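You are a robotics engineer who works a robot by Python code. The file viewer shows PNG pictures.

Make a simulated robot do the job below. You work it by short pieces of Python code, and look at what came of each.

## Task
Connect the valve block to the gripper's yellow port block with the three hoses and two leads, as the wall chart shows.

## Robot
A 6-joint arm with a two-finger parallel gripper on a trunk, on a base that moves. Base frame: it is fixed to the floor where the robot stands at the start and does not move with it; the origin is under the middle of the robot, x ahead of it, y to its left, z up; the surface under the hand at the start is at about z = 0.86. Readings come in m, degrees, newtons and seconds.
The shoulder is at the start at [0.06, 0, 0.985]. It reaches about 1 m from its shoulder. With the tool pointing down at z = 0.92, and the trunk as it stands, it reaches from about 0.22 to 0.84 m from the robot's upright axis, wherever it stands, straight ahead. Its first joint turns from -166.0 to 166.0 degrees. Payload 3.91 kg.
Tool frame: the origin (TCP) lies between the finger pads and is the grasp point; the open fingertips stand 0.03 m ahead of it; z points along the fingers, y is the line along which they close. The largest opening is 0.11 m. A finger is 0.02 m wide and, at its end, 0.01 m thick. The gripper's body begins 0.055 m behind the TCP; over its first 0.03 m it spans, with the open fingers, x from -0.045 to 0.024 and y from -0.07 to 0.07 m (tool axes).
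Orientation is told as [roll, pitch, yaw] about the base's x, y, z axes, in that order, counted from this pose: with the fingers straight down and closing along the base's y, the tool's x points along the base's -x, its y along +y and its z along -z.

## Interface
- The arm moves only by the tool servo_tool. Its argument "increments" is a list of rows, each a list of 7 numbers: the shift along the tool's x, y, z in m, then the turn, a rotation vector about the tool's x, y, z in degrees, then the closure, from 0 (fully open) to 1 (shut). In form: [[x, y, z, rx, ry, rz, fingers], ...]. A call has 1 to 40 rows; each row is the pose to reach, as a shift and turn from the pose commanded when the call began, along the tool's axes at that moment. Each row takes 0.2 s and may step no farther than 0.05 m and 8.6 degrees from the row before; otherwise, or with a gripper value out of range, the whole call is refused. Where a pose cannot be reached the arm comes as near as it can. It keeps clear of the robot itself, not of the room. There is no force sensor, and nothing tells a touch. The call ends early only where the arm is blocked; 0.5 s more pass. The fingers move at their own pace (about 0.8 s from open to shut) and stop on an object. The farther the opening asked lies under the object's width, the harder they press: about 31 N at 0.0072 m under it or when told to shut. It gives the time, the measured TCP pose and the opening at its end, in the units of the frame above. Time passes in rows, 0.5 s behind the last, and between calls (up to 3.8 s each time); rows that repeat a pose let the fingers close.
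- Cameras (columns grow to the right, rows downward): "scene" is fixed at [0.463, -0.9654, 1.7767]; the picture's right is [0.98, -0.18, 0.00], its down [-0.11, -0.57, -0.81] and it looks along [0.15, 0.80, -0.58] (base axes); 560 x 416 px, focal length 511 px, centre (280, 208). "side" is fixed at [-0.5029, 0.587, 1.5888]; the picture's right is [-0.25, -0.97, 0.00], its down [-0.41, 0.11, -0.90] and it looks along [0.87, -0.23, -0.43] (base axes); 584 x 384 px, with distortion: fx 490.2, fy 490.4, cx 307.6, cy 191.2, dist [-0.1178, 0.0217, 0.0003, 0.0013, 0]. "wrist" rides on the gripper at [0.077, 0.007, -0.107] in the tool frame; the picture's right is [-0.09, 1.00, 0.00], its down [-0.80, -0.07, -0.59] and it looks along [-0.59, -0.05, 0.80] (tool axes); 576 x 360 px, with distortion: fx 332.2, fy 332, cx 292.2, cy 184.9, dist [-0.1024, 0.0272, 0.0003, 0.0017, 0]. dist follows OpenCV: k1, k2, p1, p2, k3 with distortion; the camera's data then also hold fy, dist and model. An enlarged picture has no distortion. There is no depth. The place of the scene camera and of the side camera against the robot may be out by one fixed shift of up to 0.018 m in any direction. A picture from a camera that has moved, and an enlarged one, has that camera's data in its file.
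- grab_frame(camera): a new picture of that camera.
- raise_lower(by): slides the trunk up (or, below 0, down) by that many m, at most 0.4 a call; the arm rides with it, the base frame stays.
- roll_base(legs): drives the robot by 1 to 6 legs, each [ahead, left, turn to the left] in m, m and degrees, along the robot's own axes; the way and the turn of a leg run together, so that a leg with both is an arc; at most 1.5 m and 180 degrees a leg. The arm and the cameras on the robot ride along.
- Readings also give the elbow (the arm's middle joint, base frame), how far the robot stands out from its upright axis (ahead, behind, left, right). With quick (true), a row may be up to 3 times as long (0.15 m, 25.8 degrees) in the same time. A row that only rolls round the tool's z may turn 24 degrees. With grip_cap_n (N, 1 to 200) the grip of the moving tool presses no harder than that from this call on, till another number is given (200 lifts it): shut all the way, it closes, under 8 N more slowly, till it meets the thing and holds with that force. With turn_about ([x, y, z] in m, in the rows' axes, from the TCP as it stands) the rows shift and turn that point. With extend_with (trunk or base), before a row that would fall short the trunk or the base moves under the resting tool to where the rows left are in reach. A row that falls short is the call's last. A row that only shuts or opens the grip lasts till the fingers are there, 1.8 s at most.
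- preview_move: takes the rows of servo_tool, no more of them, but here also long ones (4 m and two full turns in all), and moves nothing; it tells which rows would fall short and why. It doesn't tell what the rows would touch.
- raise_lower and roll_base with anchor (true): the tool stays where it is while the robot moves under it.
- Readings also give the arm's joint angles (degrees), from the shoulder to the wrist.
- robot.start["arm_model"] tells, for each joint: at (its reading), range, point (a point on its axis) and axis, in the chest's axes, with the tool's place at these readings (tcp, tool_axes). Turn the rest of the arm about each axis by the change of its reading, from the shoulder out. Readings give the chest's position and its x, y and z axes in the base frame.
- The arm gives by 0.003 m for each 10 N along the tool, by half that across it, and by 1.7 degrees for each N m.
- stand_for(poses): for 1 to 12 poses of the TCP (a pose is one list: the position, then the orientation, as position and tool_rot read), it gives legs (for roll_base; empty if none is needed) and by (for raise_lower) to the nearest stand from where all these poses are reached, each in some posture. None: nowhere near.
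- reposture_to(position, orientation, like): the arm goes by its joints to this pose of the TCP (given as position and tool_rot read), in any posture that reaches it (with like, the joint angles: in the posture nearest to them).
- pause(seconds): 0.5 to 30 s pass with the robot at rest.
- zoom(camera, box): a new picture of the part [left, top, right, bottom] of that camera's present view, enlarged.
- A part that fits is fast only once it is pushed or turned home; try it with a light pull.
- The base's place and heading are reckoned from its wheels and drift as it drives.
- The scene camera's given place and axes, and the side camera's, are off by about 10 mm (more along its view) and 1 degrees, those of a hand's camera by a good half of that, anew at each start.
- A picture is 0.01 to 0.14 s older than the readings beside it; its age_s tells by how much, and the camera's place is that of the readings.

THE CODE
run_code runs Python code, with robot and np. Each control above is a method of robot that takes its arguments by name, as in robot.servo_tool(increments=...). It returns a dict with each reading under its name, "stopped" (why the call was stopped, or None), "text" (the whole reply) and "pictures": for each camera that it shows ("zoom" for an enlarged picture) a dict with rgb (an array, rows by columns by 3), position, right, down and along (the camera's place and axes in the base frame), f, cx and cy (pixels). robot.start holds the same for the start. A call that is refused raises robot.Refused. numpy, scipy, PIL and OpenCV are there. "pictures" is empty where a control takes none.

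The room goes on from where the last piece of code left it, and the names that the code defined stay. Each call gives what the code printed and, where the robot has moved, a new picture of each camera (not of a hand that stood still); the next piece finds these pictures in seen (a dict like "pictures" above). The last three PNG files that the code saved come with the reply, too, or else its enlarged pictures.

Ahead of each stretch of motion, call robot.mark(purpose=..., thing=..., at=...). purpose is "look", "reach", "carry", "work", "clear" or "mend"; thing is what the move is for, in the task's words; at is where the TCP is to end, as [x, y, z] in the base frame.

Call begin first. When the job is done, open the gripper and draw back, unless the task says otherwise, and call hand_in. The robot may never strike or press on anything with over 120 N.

Request:
begin()

```text
The code runs in /workdir/runs/start0.
clock: 0.0
position: [0.4795, 0.3594, 1.141]
tool_rot: [-0.1, 0.0, 0.0]
width: 0.1101
joint angles: [-47.4, 31.8, 0.0, 55.1, 0.0, 93.1, 47.4]
elbow: [0.1841, 0.1354, 1.3773]
trunk travel left (down, up): [-0.4, 0.14]
robot x, y, heading: [0.0018, 0.0019, 0.0]
stands out: [0.529, 0.28, 0.451, 0.28]
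chest position: [0.0016, 0.0003, 0.9858]
chest axes: [[1.0, 0.0, -0.0008], [0.0, 1.0, -0.0013], [0.0008, 0.0013, 1.0]]
at 0 s; pictures: scene, wrist, side
```

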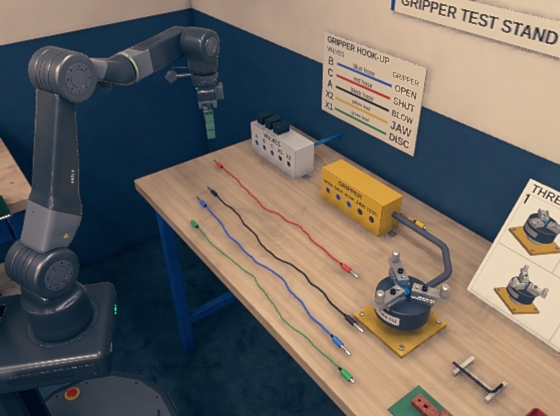

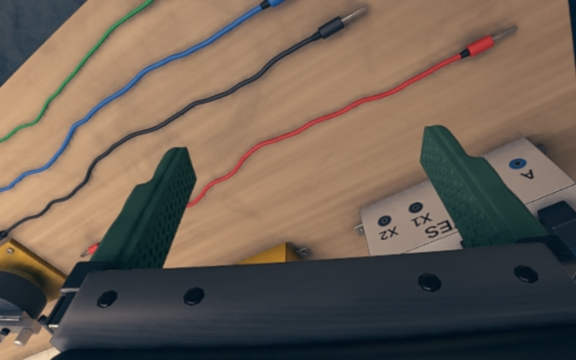

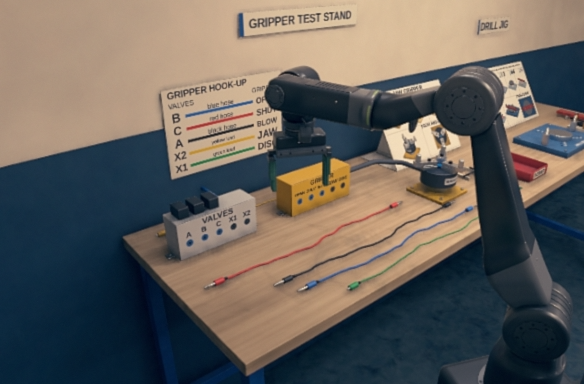

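```python
from PIL import Image
import json
print({k:v for k,v in robot.start.items() if k not in('pictures',)})
for c,p in robot.start['pictures'].items():
    print(c,{k:v for k,v in p.items() if k!='rgb'})
def Z(cam,box,name):
    r=robot.zoom(camera=cam,box=box)
    p=r['pictures']['zoom']
    Image.fromarray(p['rgb']).save(name)
    print(name,p['rgb'].shape,{k:v for k,v in p.items() if k!='rgb'})
    return p
z1=Z('scene',[310,20,440,165],'z1.png')
z2=Z('scene',[235,95,435,245],'z2.png')
z3=Z('side',[140,150,380,290],'z3.png')
```

```text
{'stopped': None, 'text': 'clock: 0.0\nposition: [0.4795, 0.3594, 1.141]\ntool_rot: [-0.1, 0.0, 0.0]\nwidth: 0.1101\njoint angles: [-47.4, 31.8, 0.0, 55.1, 0.0, 93.1, 47.4]\nelbow: [0.1841, 0.1354, 1.3773]\ntrunk travel left (down, up): [-0.4, 0.14]\nrobot x, y, heading: [0.0018, 0.0019, 0.0]\nstands out: [0.529, 0.28, 0.451, 0.28]\nchest position: [0.0016, 0.0003, 0.9858]\nchest axes: [[1.0, 0.0, -0.0008], [0.0, 1.0, -0.0013], [0.0008, 0.0013, 1.0]]', 'clock': 0.0, 'position': [0.4795, 0.3594, 1.141], 'tool_rot': [-0.1, 0.0, 0.0], 'width': 0.1101, 'joint angles': [-47.4, 31.8, 0.0, 55.1, 0.0, 93.1, 47.4], 'elbow': [0.1841, 0.1354, 1.3773], 'trunk travel left (down, up)': [-0.4, 0.14], 'robot x, y, heading': [0.0018, 0.0019, 0.0], 'stands out': [0.529, 0.28, 0.451, 0.28], 'chest position': [0.0016, 0.0003, 0.9858], 'chest axes': [[1.0, 0.0, -0.0008], [0.0, 1.0, -0.0013], [0.0008, 0.0013, 1.0]], 'arm_model': {'at': [-47.39, 31.81, 0.0, 55.12, 0.01, 93.06, 47.39], 'range': [[-164.0, 164.0], [-84.0, 118.0], [0.0, 0.0], [2.0, 152.0], [-164.0, 164.0], [-115.0, 115.0], [-172.0, 172.0]], 'point': [[0.0594, -0.001, -0.1798], [0.0593, -0.0012, 0.0002], [0.1052, 0.0487, 0.1099], [0.1836, 0.1338, 0.3922], [0.2634, 0.2205, 0.3486], [0.4768,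 0.3563, 0.3621], [0.4768, 0.3564, 0.2921]], 'axis': [[0.0008, 0.0013, -1.0], [-0.736, 0.677, 0.0003], [0.0, 0.0, 0.0], [-0.736, 0.677, 0.0003], [0.676, 0.7348, 0.0551], [-0.736, 0.677, 0.0004], [0.0008, 0.0015, -1.0]], 'slides': [False, False, False, False, False, False, False], 'tcp': [0.4769, 0.3566, 0.1571], 'tool_axes': [[-1.0, 0.0, -0.0008], [0.0, 1.0, 0.0015], [0.0008, 0.0015, -1.0]]}}
scene {'position': array([ 0.463 , -0.9654,  1.7767]), 'right': array([ 0.983 , -0.1839,  0.    ]), 'down': array([-0.1072, -0.5732, -0.8124]), 'along': array([ 0.1494,  0.7985, -0.5831]), 'f': 510.6, 'cx': 280.0, 'cy': 208.0, 'age_s': 0.061}
wrist {'position': array([0.3998, 0.3688, 1.2477]), 'right': array([8.700e-02, 9.962e-01, 9.000e-04]), 'down': array([ 0.8015, -0.0705,  0.5938]), 'along': array([ 0.5916, -0.0509, -0.8046]), 'f': 332.2, 'cx': 292.2, 'cy': 184.9, 'fy': 332.0, 'dist': array([-0.1024,  0.0272,  0.0003,  0.0017,  0.    ]), 'model': 'radial', 'age_s': 0.047}
side {'position': array([-0.5029,  0.587 ,  1.5888]), 'right': array([-0.2518, -0.9678,  0.    ]), 'down': array([-0.415 ,  0.108 , -0.9034]), 'along': array([ 0.8743, -0.2275, -0.4288]), 'f': 490.2, 'cx': 307.6, 'cy': 191.2, 'fy': 490.4, 'dist': array([-0.1178,  0.0217,  0.0003,  0.0013,  0.    ]), 'model': 'radial', 'age_s': 0.074}
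z1.png (416, 560, 3) {'position': array([ 0.463 , -0.9654,  1.7767]), 'right': array([ 0.983 , -0.1839,  0.    ]), 'down': array([-0.1072, -0.5732, -0.8124]), 'along': array([ 0.1494,  0.7985, -0.5831]), 'f': 1465.0, 'cx': 7.4, 'cy': 539.4, 'age_s': 0.061}
z2.png (416, 560, 3) {'position': array([ 0.463 , -0.9654,  1.7767]), 'right': array([ 0.983 , -0.1839,  0.    ]), 'down': array([-0.1072, -0.5732, -0.8124]), 'along': array([ 0.1494,  0.7985, -0.5831]), 'f': 1416.2, 'cx': 127.5, 'cy': 313.4, 'age_s': 0.061}
z3.png (385, 584, 3) {'position': array([-0.5029,  0.587 ,  1.5888]), 'right': array([-0.2518, -0.9678,  0.    ]), 'down': array([-0.415 ,  0.108 , -0.9034]), 'along': array([ 0.8743, -0.2275, -0.4288]), 'f': 1173.5, 'cx': 409.4, 'cy': 122.1, 'age_s': 0.074}
at 0 s; pictures: z1.png, z2.png, z3.png
```

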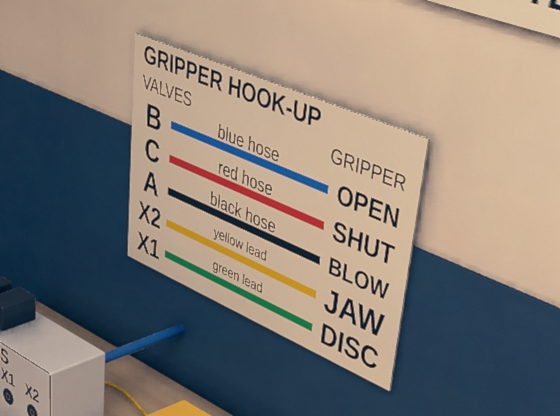

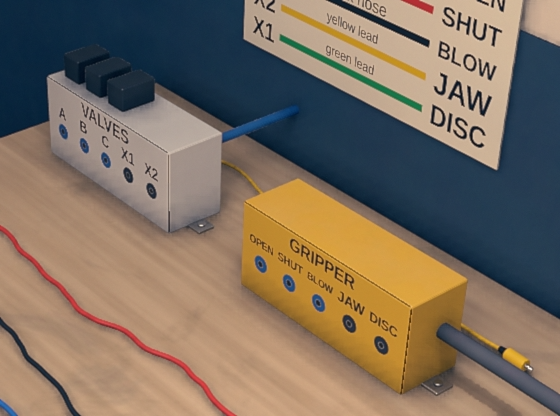

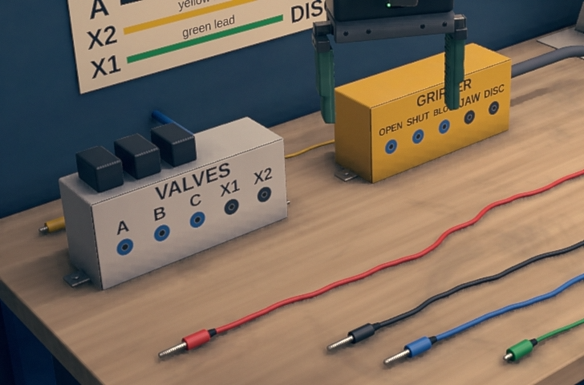

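```python
import cv2
def Zq(cam,box,name=None,sc=2):
    r=robot.zoom(camera=cam,box=box)
    p=r['pictures']['zoom']
    if name:
        im=Image.fromarray(p['rgb']); im=im.resize((im.width*sc,im.height*sc),Image.BICUBIC); im.save(name)
        print(name,{k:(np.round(v,4).tolist() if isinstance(v,np.ndarray) else v) for k,v in p.items() if k in('f','cx','cy')})
    return p
s_v=Zq('scene',[240,110,334,180],'a.png')
s_g=Zq('scene',[315,155,435,245],'b.png')
d_v=Zq('side',[150,185,265,265],'c.png')
```

```text
a.png {'f': 3034.7, 'cx': 238.4, 'cy': 582.4}
b.png {'f': 2360.3, 'cx': -159.1, 'cy': 245.0}
c.png {'f': 2324.6, 'cx': 772.8, 'cy': 29.8}
at 0 s; pictures: a.png, b.png, c.png
```

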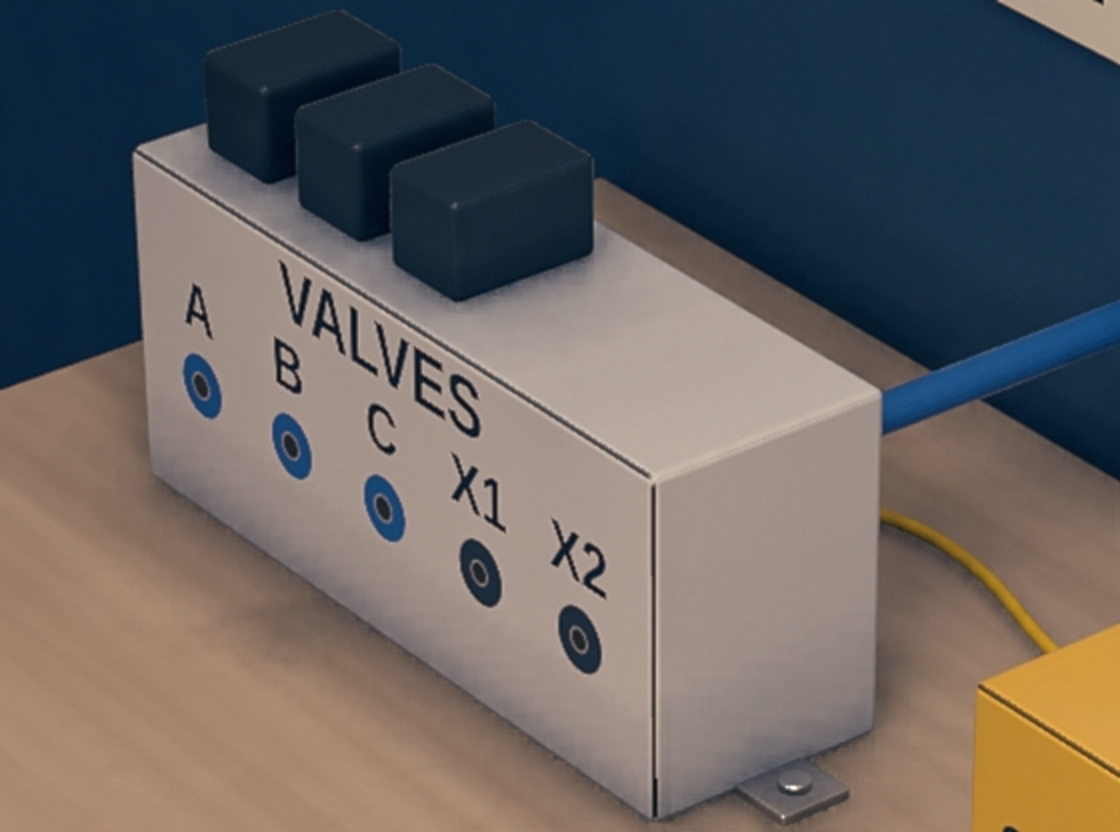

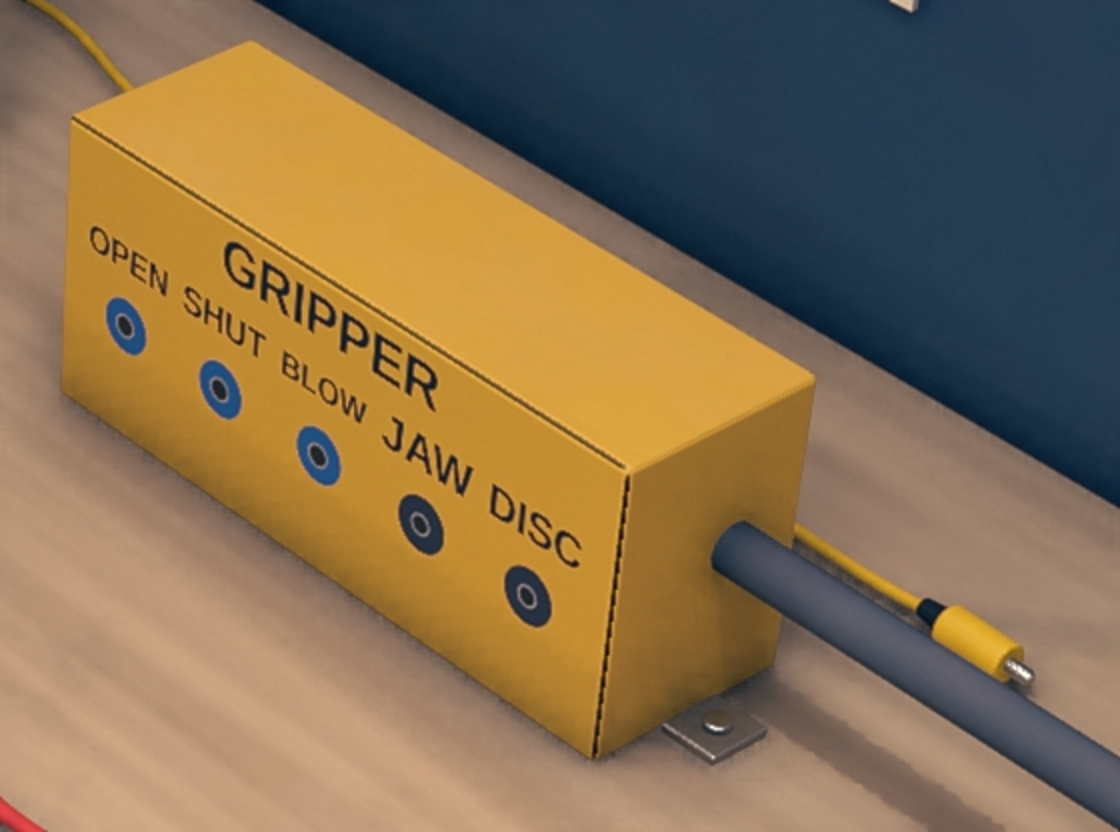

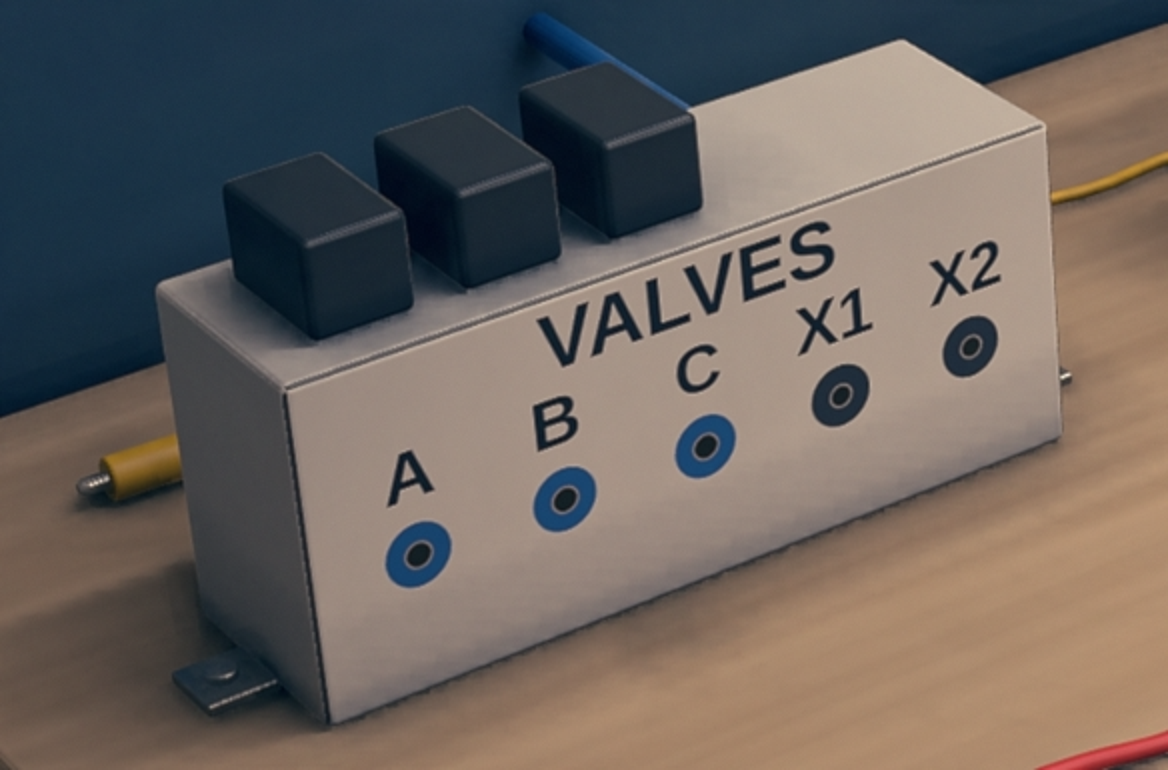

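```python
d_g=Zq('side',[265,150,365,220],'a.png')
d_p1=Zq('side',[195,245,375,305],'b.png')
d_p2=Zq('side',[375,150,505,240],'c.png')
```

```text
a.png {'f': 2694.8, 'cx': 251.1, 'cy': 226.6}
b.png {'f': 1571.7, 'cx': 366.1, 'cy': -78.6}
c.png {'f': 2058.1, 'cx': -272.0, 'cy': 176.1}
at 0 s; pictures: a.png, b.png, c.png
```

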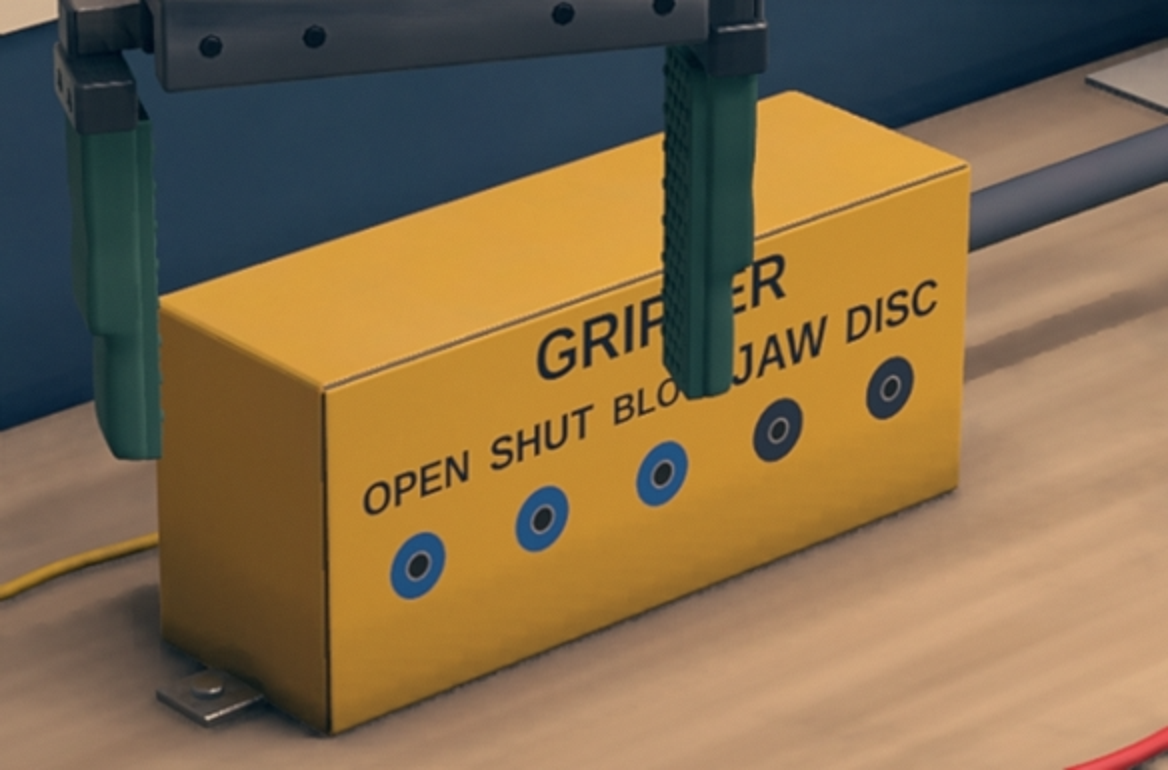

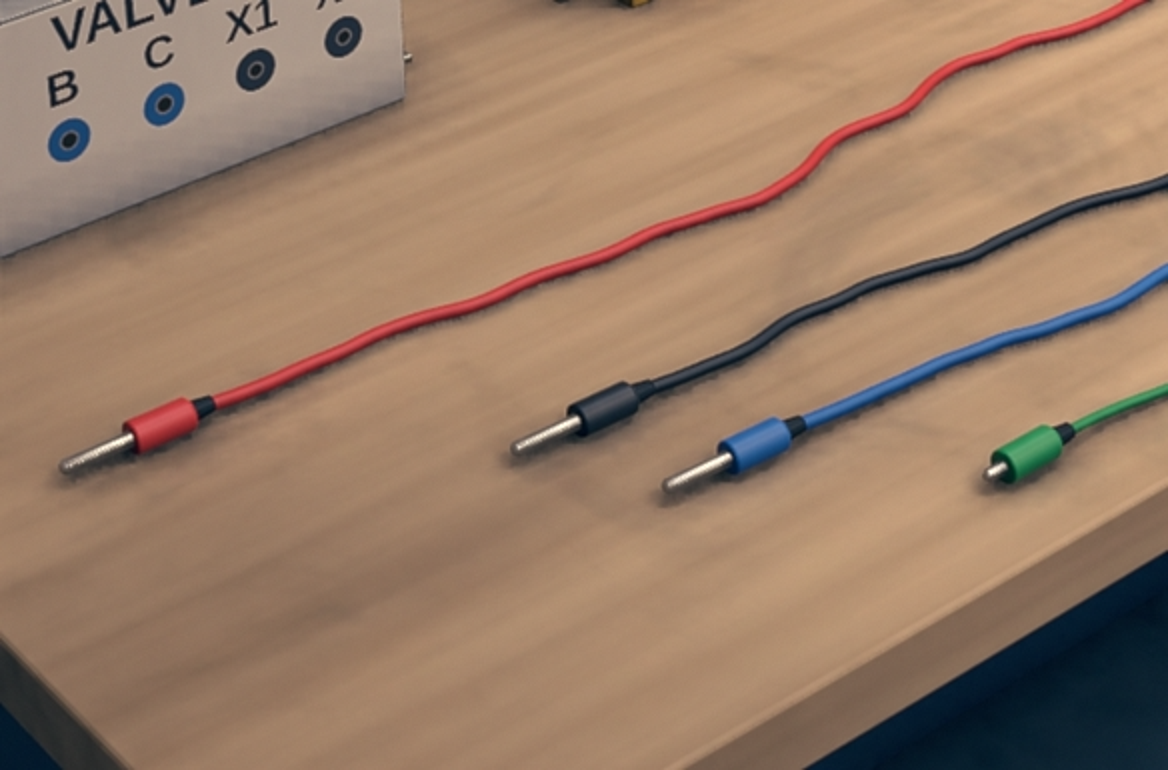

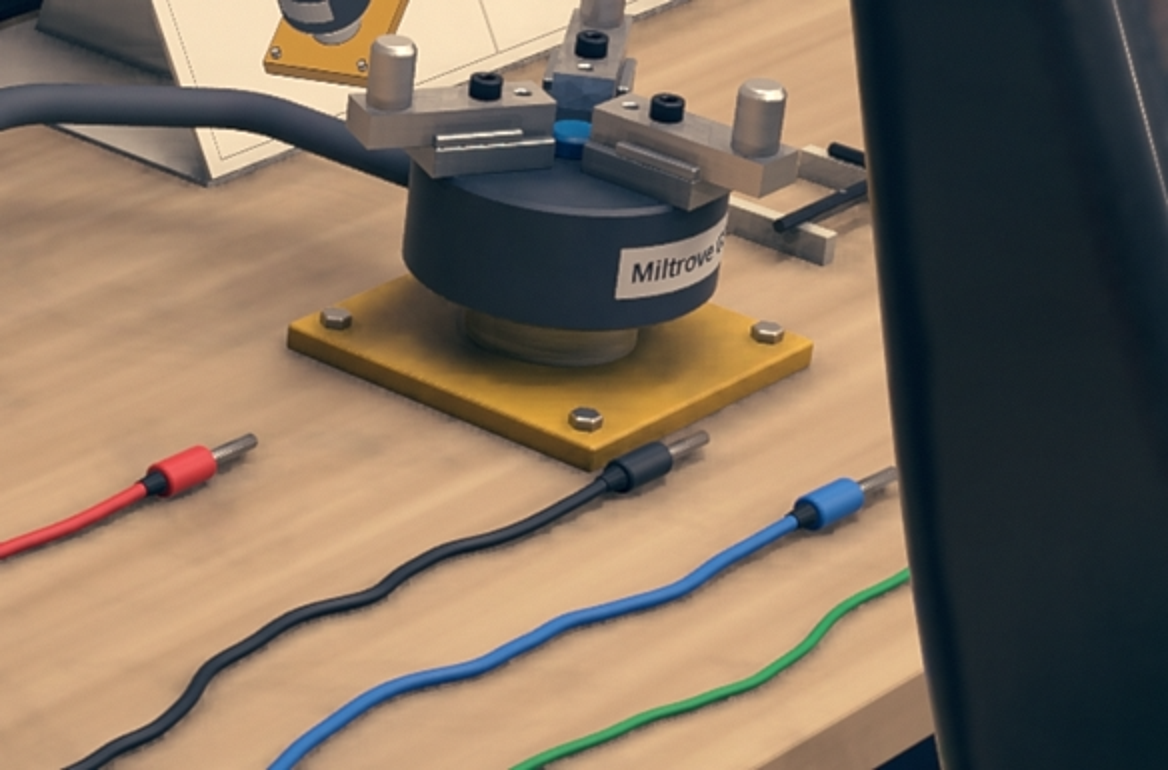

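```python
s_p1=Zq('scene',[170,150,280,235],'a.png')
s_p2=Zq('scene',[290,250,470,390],'b.png')
s_all=Zq('scene',[120,90,500,400],'c.png')
```

```text
a.png {'f': 2499.2, 'cx': 549.2, 'cy': 283.9}
b.png {'f': 1517.4, 'cx': -17.1, 'cy': -124.8}
c.png {'f': 685.3, 'cx': 239.7, 'cy': 158.3}
at 0 s; pictures: a.png, b.png, c.png
```

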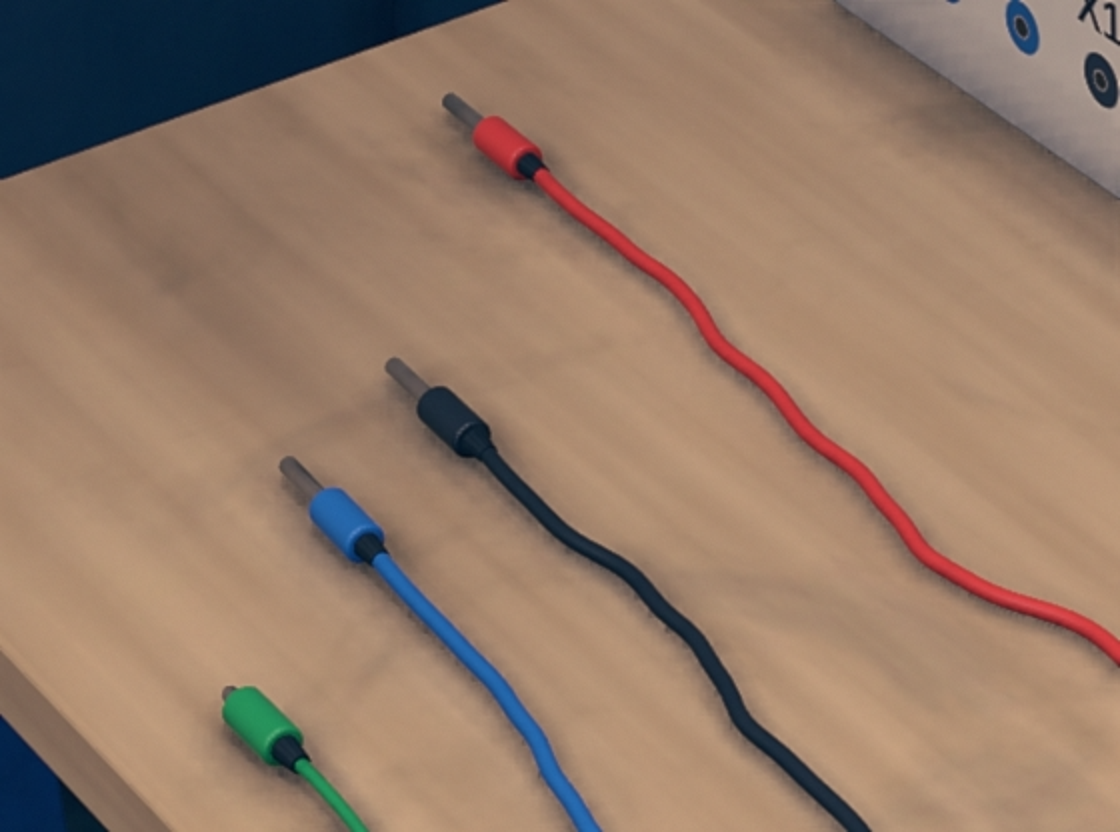

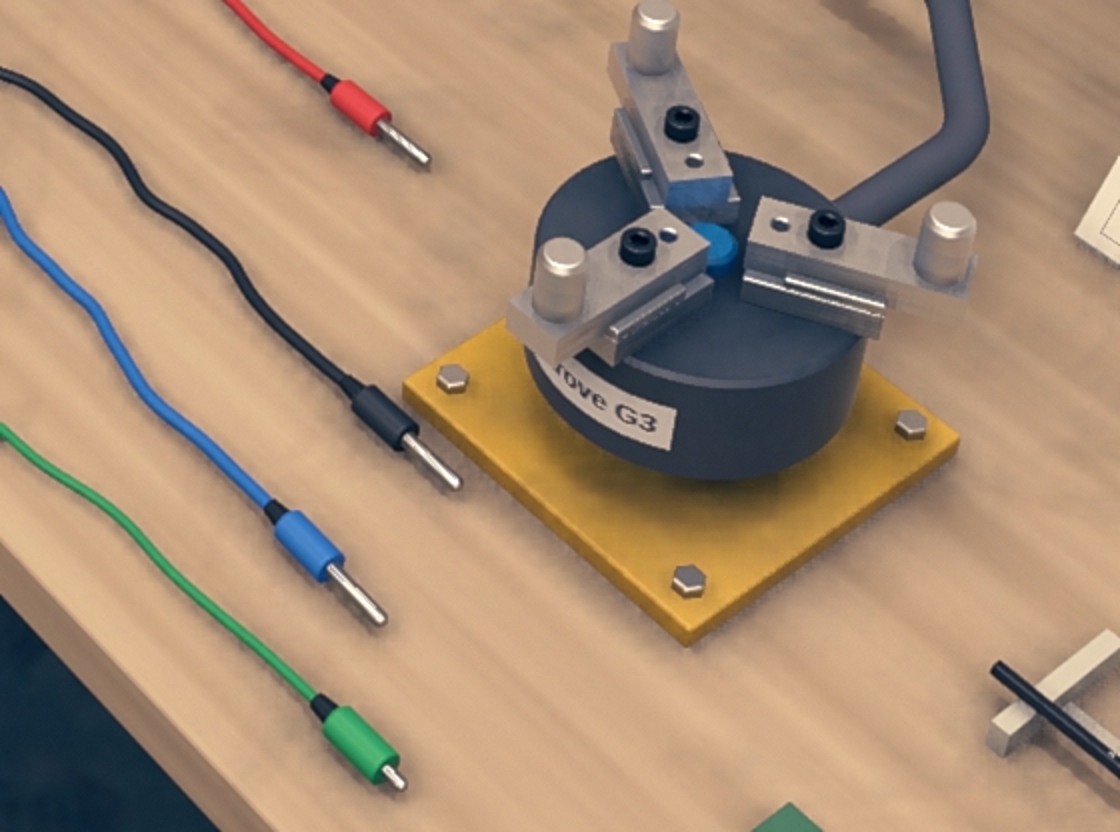

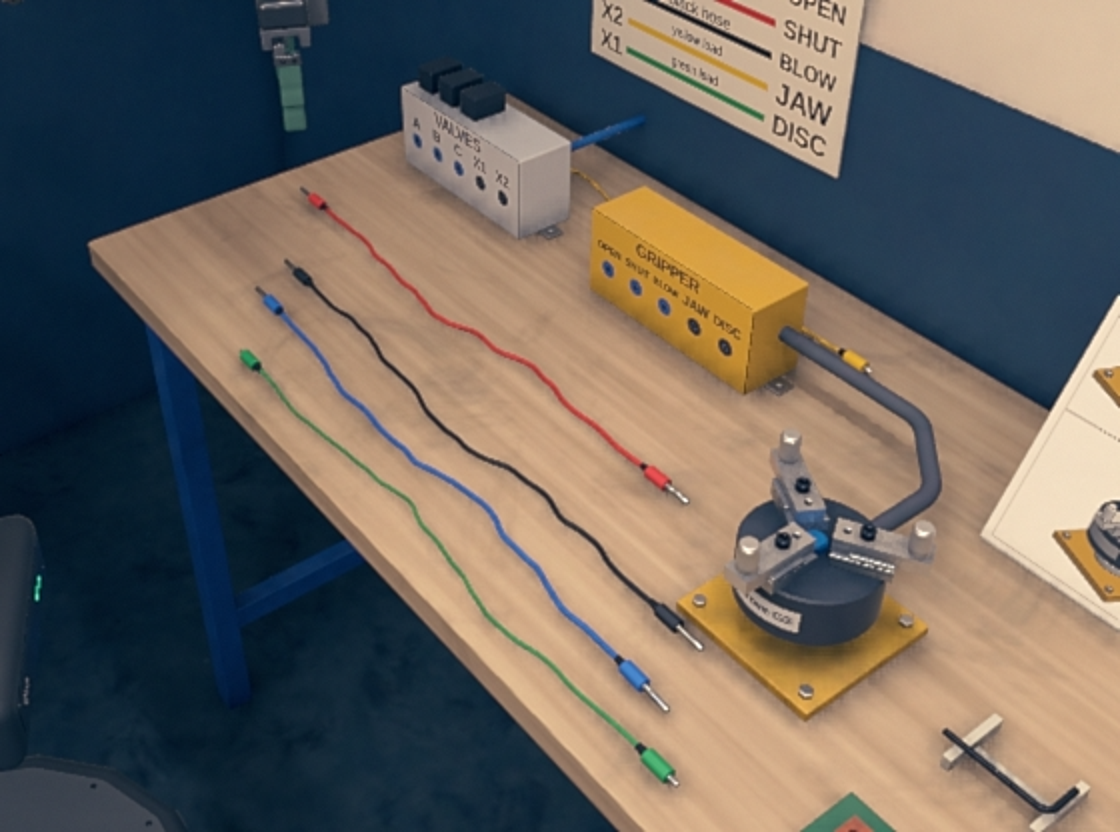

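```python
w_a=Zq('wrist',[340,110,576,270],'a.png')
w_b=Zq('wrist',[240,0,540,100],'b.png')
w_c=Zq('wrist',[0,150,330,330],'c.png')
for p in (w_a,): print({k:v for k,v in p.items() if k!='rgb'})
```

```text
a.png {'f': 693.8, 'cx': -79.3, 'cy': 167.9}
b.png {'f': 596.2, 'cx': 97.3, 'cy': 366.5}
c.png {'f': 533.7, 'cx': 514.1, 'cy': 82.1}
{'position': array([0.3998, 0.3688, 1.2477]), 'right': array([8.700e-02, 9.962e-01, 9.000e-04]), 'down': array([ 0.8015, -0.0705,  0.5938]), 'along': array([ 0.5916, -0.0509, -0.8046]), 'f': 693.8, 'cx': -79.3, 'cy': 167.9, 'age_s': 0.047}
at 0 s; pictures: a.png, b.png, c.png
```

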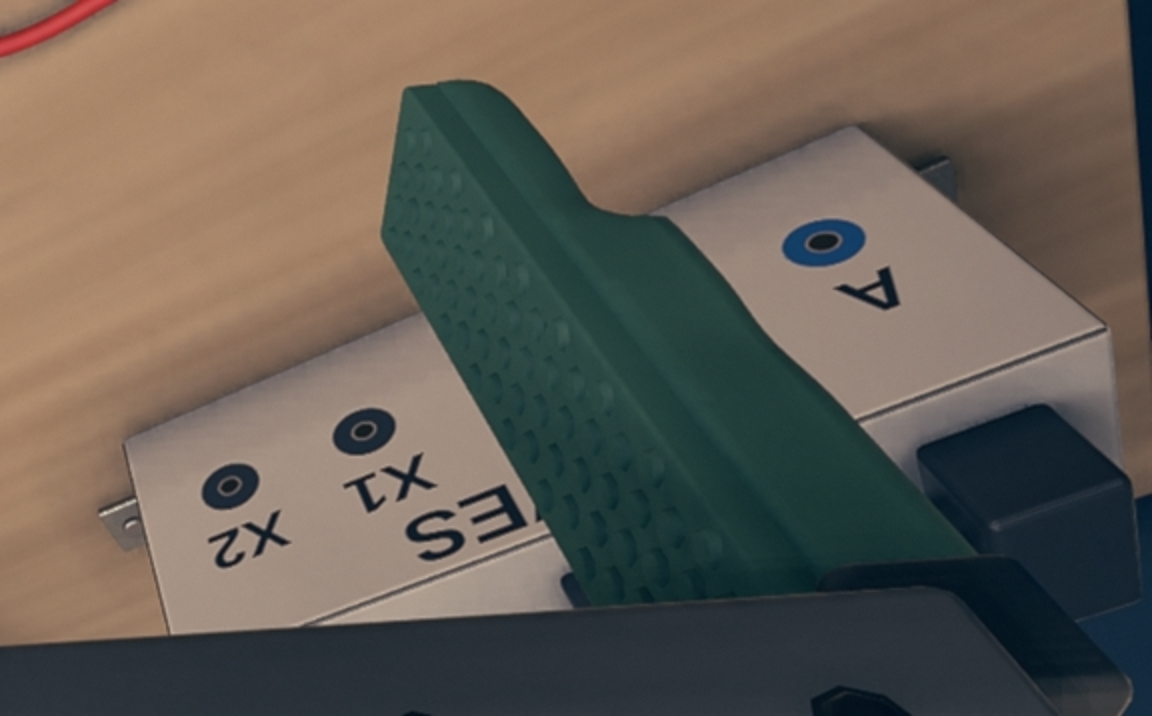

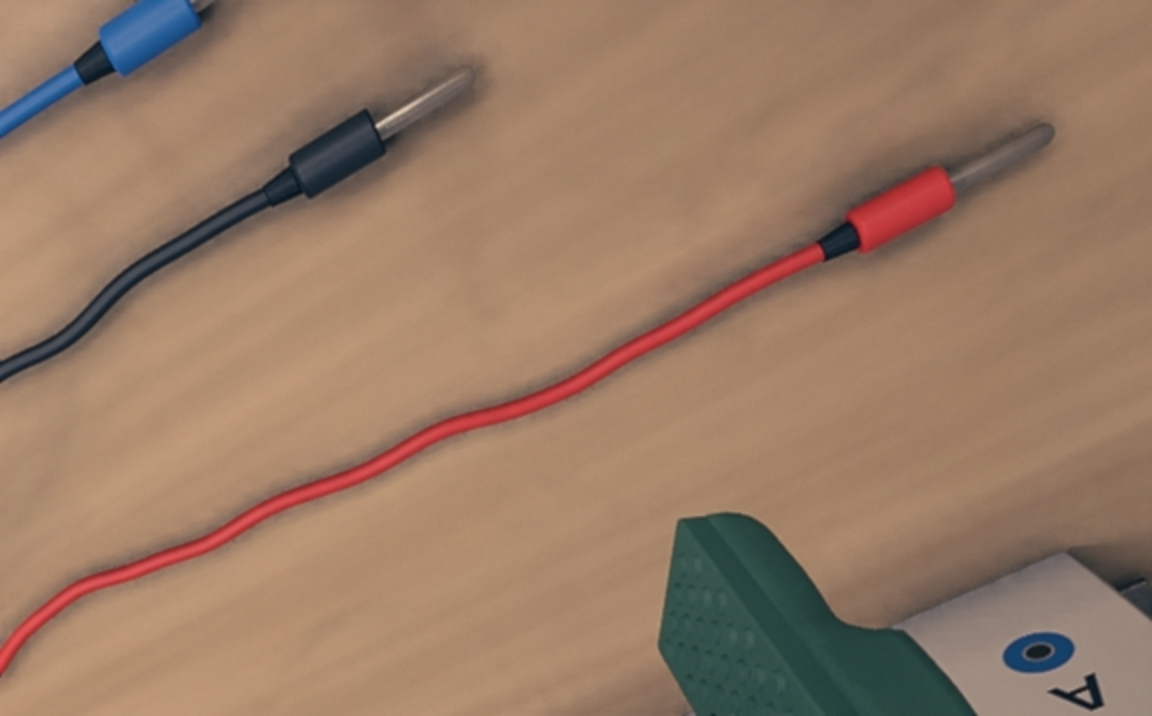

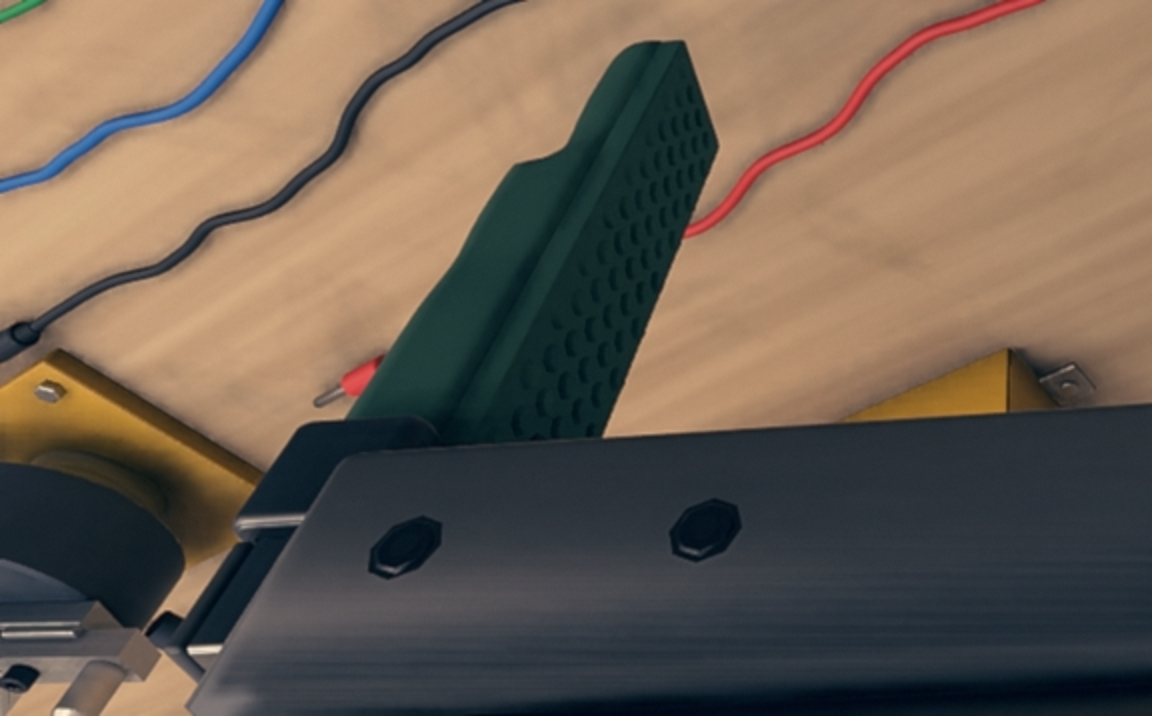

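```python
from scipy.optimize import least_squares
from scipy.spatial.transform import Rotation as Rot
np.set_printoptions(precision=4,suppress=True,linewidth=150)
def ray(p,u,v,sc=2):
    u=u/sc; v=v/sc
    d=p['along']+p['right']*(u-p['cx'])/p['f']+p['down']*(v-p['cy'])/p['f']
    return np.array(p['position']),d/np.linalg.norm(d)
def tri(rs):
    A=np.zeros((3,3));b=np.zeros(3)
    for o,d in rs:
        M=np.eye(3)-np.outer(d,d);A+=M;b+=M@o
    x=np.linalg.solve(A,b)
    return x,[float(np.linalg.norm(np.cross(x-o,d))) for o,d in rs]
def onz(r,z):
    o,d=r; return o+d*(z-o[2])/d[2]
OBS={
'A':[('s',s_v,202,386),('d',d_v,419,554),('w',w_a,823,242)],
'B':[('s',s_v,292,446),('d',d_v,565,499)],
'C':[('s',s_v,384,508),('d',d_v,705,446)],
'X1':[('s',s_v,480,572),('d',d_v,841,395),('w',w_a,364,431)],
'X2':[('s',s_v,580,639),('d',d_v,970,346),('w',w_a,230,486)],
'OPEN':[('s',s_g,126,326),('d',d_g,418,566)],
'SHUT':[('s',s_g,220,389),('d',d_g,542,519)],
'BLOW':[('s',s_g,318,456),('d',d_g,662,473)],
'JAW':[('s',s_g,421,524),('d',d_g,778,430)],
'DISC':[('s',s_g,527,596),('d',d_g,890,387)],
'v_tl':[('s',s_v,135,151),('d',d_v,285,388),('w',w_a,1108,327)],
'v_tr':[('s',s_v,654,480),('d',d_v,1045,124)],
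'v_bl':[('s',s_v,152,472),('d',d_v,329,725),('w',w_a,856,125)],
'v_br':[('s',s_v,654,819),('d',d_v,1061,436),('w',w_a,124,443)],
'v_trb':[('s',s_v,881,392),('d',d_v,903,39)],
'g_tl':[('s',s_g,73,117),('d',d_g,324,388)],
'g_tr':[('s',s_g,629,472),('d',d_g,969,164)],
'g_bl':[('s',s_g,62,390),('d',d_g,331,736),('w',w_c,1008,349)],
'g_br':[('s',s_g,596,759),('d',d_g,958,487)],
'g_tlb':[('s',s_g,250,40),('d',d_g,160,298)],
'g_trb':[('s',s_g,815,377),('d',d_g,793,90)],
'red1tip':[('s',s_p1,449,99),('d',d_p1,64,467),('w',w_b,1048,131)],
'blk1tip':[('s',s_p1,392,364),('d',d_p1,515,449),('w',w_b,468,75)],
'blu1tip':[('s',s_p1,286,463),('d',d_p1,667,486)],
'grn1tip':[('s',s_p1,229,692),('d',d_p1,988,475)],
'red1boot':[('s',s_p1,540,174),('d',d_p1,214,403),('w',w_b,822,250)],
'blk1boot':[('s',s_p1,487,451),('d',d_p1,655,386),('w',w_b,267,197)],
'blu1boot':[('s',s_p1,379,557),('d',d_p1,804,423),('w',w_b,79,73)],
'grn1boot':[('s',s_p1,299,763),('d',d_p1,1073,429)],
'red2tip':[('s',s_p2,426,160),('d',d_p2,253,440),('w',w_c,318,402)],
'blk2tip':[('s',s_p2,457,484),('d',d_p2,705,437)],
'red2boot':[('s',s_p2,325,79),('d',d_p2,143,489)],
'blk2boot':[('s',s_p2,345,381),('d',d_p2,601,484),('w',w_c,38,327)],
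'blu2boot':[('s',s_p2,270,506),('d',d_p2,794,521)],
'plate1':[('s',s_p2,403,383),('d',d_p2,591,451),('w',w_c,56,353)],
'bolt1':[('s',s_p2,452,376),('d',d_p2,585,415),('w',w_c,48,394)],
'bolt2':[('s',s_p2,688,578),('d',d_p2,767,328)],
'pipe_wall':[('s',s_all,641,122),('d',d_v,535,27)],
}
for k,ob in OBS.items():
    x,e=tri([ray(p,u,v) for _,p,u,v in ob]); print(k,x,np.round(e,4))
```

```text
A [0.6593 0.6236 0.9076] [0.0185 0.0128 0.0208]
B [0.6921 0.5731 0.9076] [0.0099 0.0099]
C [0.712  0.5313 0.9081] [0.01 0.01]
X1 [0.7235 0.5009 0.9045] [0.0166 0.0154 0.02  ]
X2 [0.7452 0.4596 0.9034] [0.016  0.0158 0.0195]
OPEN [0.8372 0.2688 0.9103] [0.0111 0.0111]
SHUT [0.8571 0.227  0.9107] [0.0112 0.0112]
BLOW [0.8771 0.1851 0.9111] [0.0111 0.0111]
JAW [0.8971 0.1433 0.9114] [0.0116 0.0116]
DISC [0.9169 0.1015 0.9119] [0.0115 0.0115]
v_tl [0.6453 0.6519 0.9725] [0.0184 0.0118 0.0206]
v_tr [0.7662 0.4186 0.9737] [0.0099 0.0099]
v_bl [0.6463 0.6526 0.8645] [0.0191 0.0124 0.021 ]
v_br [0.7612 0.4314 0.8592] [0.0162 0.0162 0.0192]
v_trb [0.8367 0.4525 0.9746] [0.0102 0.0102]
g_tl [0.8242 0.2977 0.9748] [0.0105 0.0105]
g_tr [0.9315 0.0731 0.9762] [0.011 0.011]
g_bl [0.8224 0.3096 0.8577] [0.0155 0.0165 0.0175]
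g_br [0.9332 0.0732 0.8678] [0.0125 0.0125]
g_tlb [0.8928 0.3301 0.9769] [0.011 0.011]
g_trb [1.0016 0.107  0.9774] [0.0114 0.0114]
red1tip [0.5006 0.5958 0.872 ] [0.019  0.0101 0.0189]
blk1tip [0.4705 0.4308 0.8691] [0.017  0.0115 0.0175]
blu1tip [0.4445 0.3714 0.8675] [0.0092 0.0092]
grn1tip [0.4206 0.2526 0.8675] [0.0095 0.0095]
red1boot [0.5283 0.5387 0.8709] [0.0185 0.0118 0.0192]
blk1boot [0.4972 0.3719 0.8685] [0.0169 0.0135 0.0177]
blu1boot [0.4595 0.3214 0.8676] [0.0165 0.0129 0.0168]
grn1boot [0.439  0.212  0.8687] [0.0098 0.0098]
red2tip [ 0.8235 -0.0674  0.8629] [0.0155 0.0141 0.0139]
blk2tip [ 0.7803 -0.2461  0.873 ] [0.0119 0.0119]
red2boot [ 0.7955 -0.0162  0.8727] [0.0116 0.0116]
blk2boot [ 0.7539 -0.1816  0.863 ] [0.0146 0.013  0.0125]
blu2boot [ 0.7083 -0.2421  0.8723] [0.0114 0.0114]
plate1 [ 0.7754 -0.1878  0.8636] [0.0152 0.0143 0.0152]
bolt1 [ 0.7933 -0.1952  0.8723] [0.0145 0.0128 0.0124]
bolt2 [ 0.8459 -0.3111  0.8827] [0.0115 0.0115]
pipe_wall [0.9597 0.562  0.935 ] [0.0089 0.0089]
at 0 s; pictures: none, as the robot has not moved
```

```python
R0=np.diag([-1.,1,-1])
def Rtool(rpy): return Rot.from_euler('xyz',rpy,degrees=True).as_matrix()@R0
def proj(p,X,sc=2):
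    d=np.asarray(X)-p['position']; z=d@p['along']
    return np.array([(p['cx']+p['f']*(d@p['right'])/z)*sc,(p['cy']+p['f']*(d@p['down'])/z)*sc])
P0=np.array(robot.start['position']);Rs=Rtool(robot.start['tool_rot'])
s_f=Zq('scene',[160,60,250,145],'a.png')
d_f=Zq('side',[255,130,345,200],'b.png')
w_f=Zq('wrist',[130,110,480,230],'c.png')
for sy in(1,-1):
  for sx in (1,-1):
    X=P0+Rs@np.array([0.01*sx,0.055*sy,0.03])
    print(sx,sy,proj(w_a,X),proj(w_c,X),proj(s_f,X),proj(d_f,X),proj(w_f,X))
w=robot.start['pictures']['wrist']
print(Rs.T@(w['position']-P0), Rs.T@w['right'],Rs.T@w['down'],Rs.T@w['along'])
```

```text
a.png {'f': 2499.2, 'cx': 647.1, 'cy': 724.3}
b.png {'f': 2691.4, 'cx': 333.9, 'cy': 336.7}
c.png {'f': 529.0, 'cx': 266.6, 'cy': 203.9}
1 1 [319.3435  69.6471] [1395.8541  -40.536 ] [464.9601 608.1981] [285.3406 720.3175] [897.6164 204.867 ]
-1 1 [299.1922 227.5458] [1380.3529   80.9263] [532.398  602.7055] [266.9748 679.3971] [882.2517 325.2597]
1 -1 [-682.1524  149.7374] [625.4616  21.0729] [485.0484 779.5966] [805.8217 661.3068] [134.0083 265.9333]
-1 -1 [-630.371   296.7656] [665.294  134.1731] [556.662  773.3962] [779.8529 622.1919] [173.4899 378.0376]
[ 0.0797  0.0092 -0.1067] [-0.087   0.9962 -0.0026] [-0.8015 -0.0715 -0.5937] [-0.5916 -0.0495  0.8047]
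at 0 s; pictures: a.png, b.png, c.png
```

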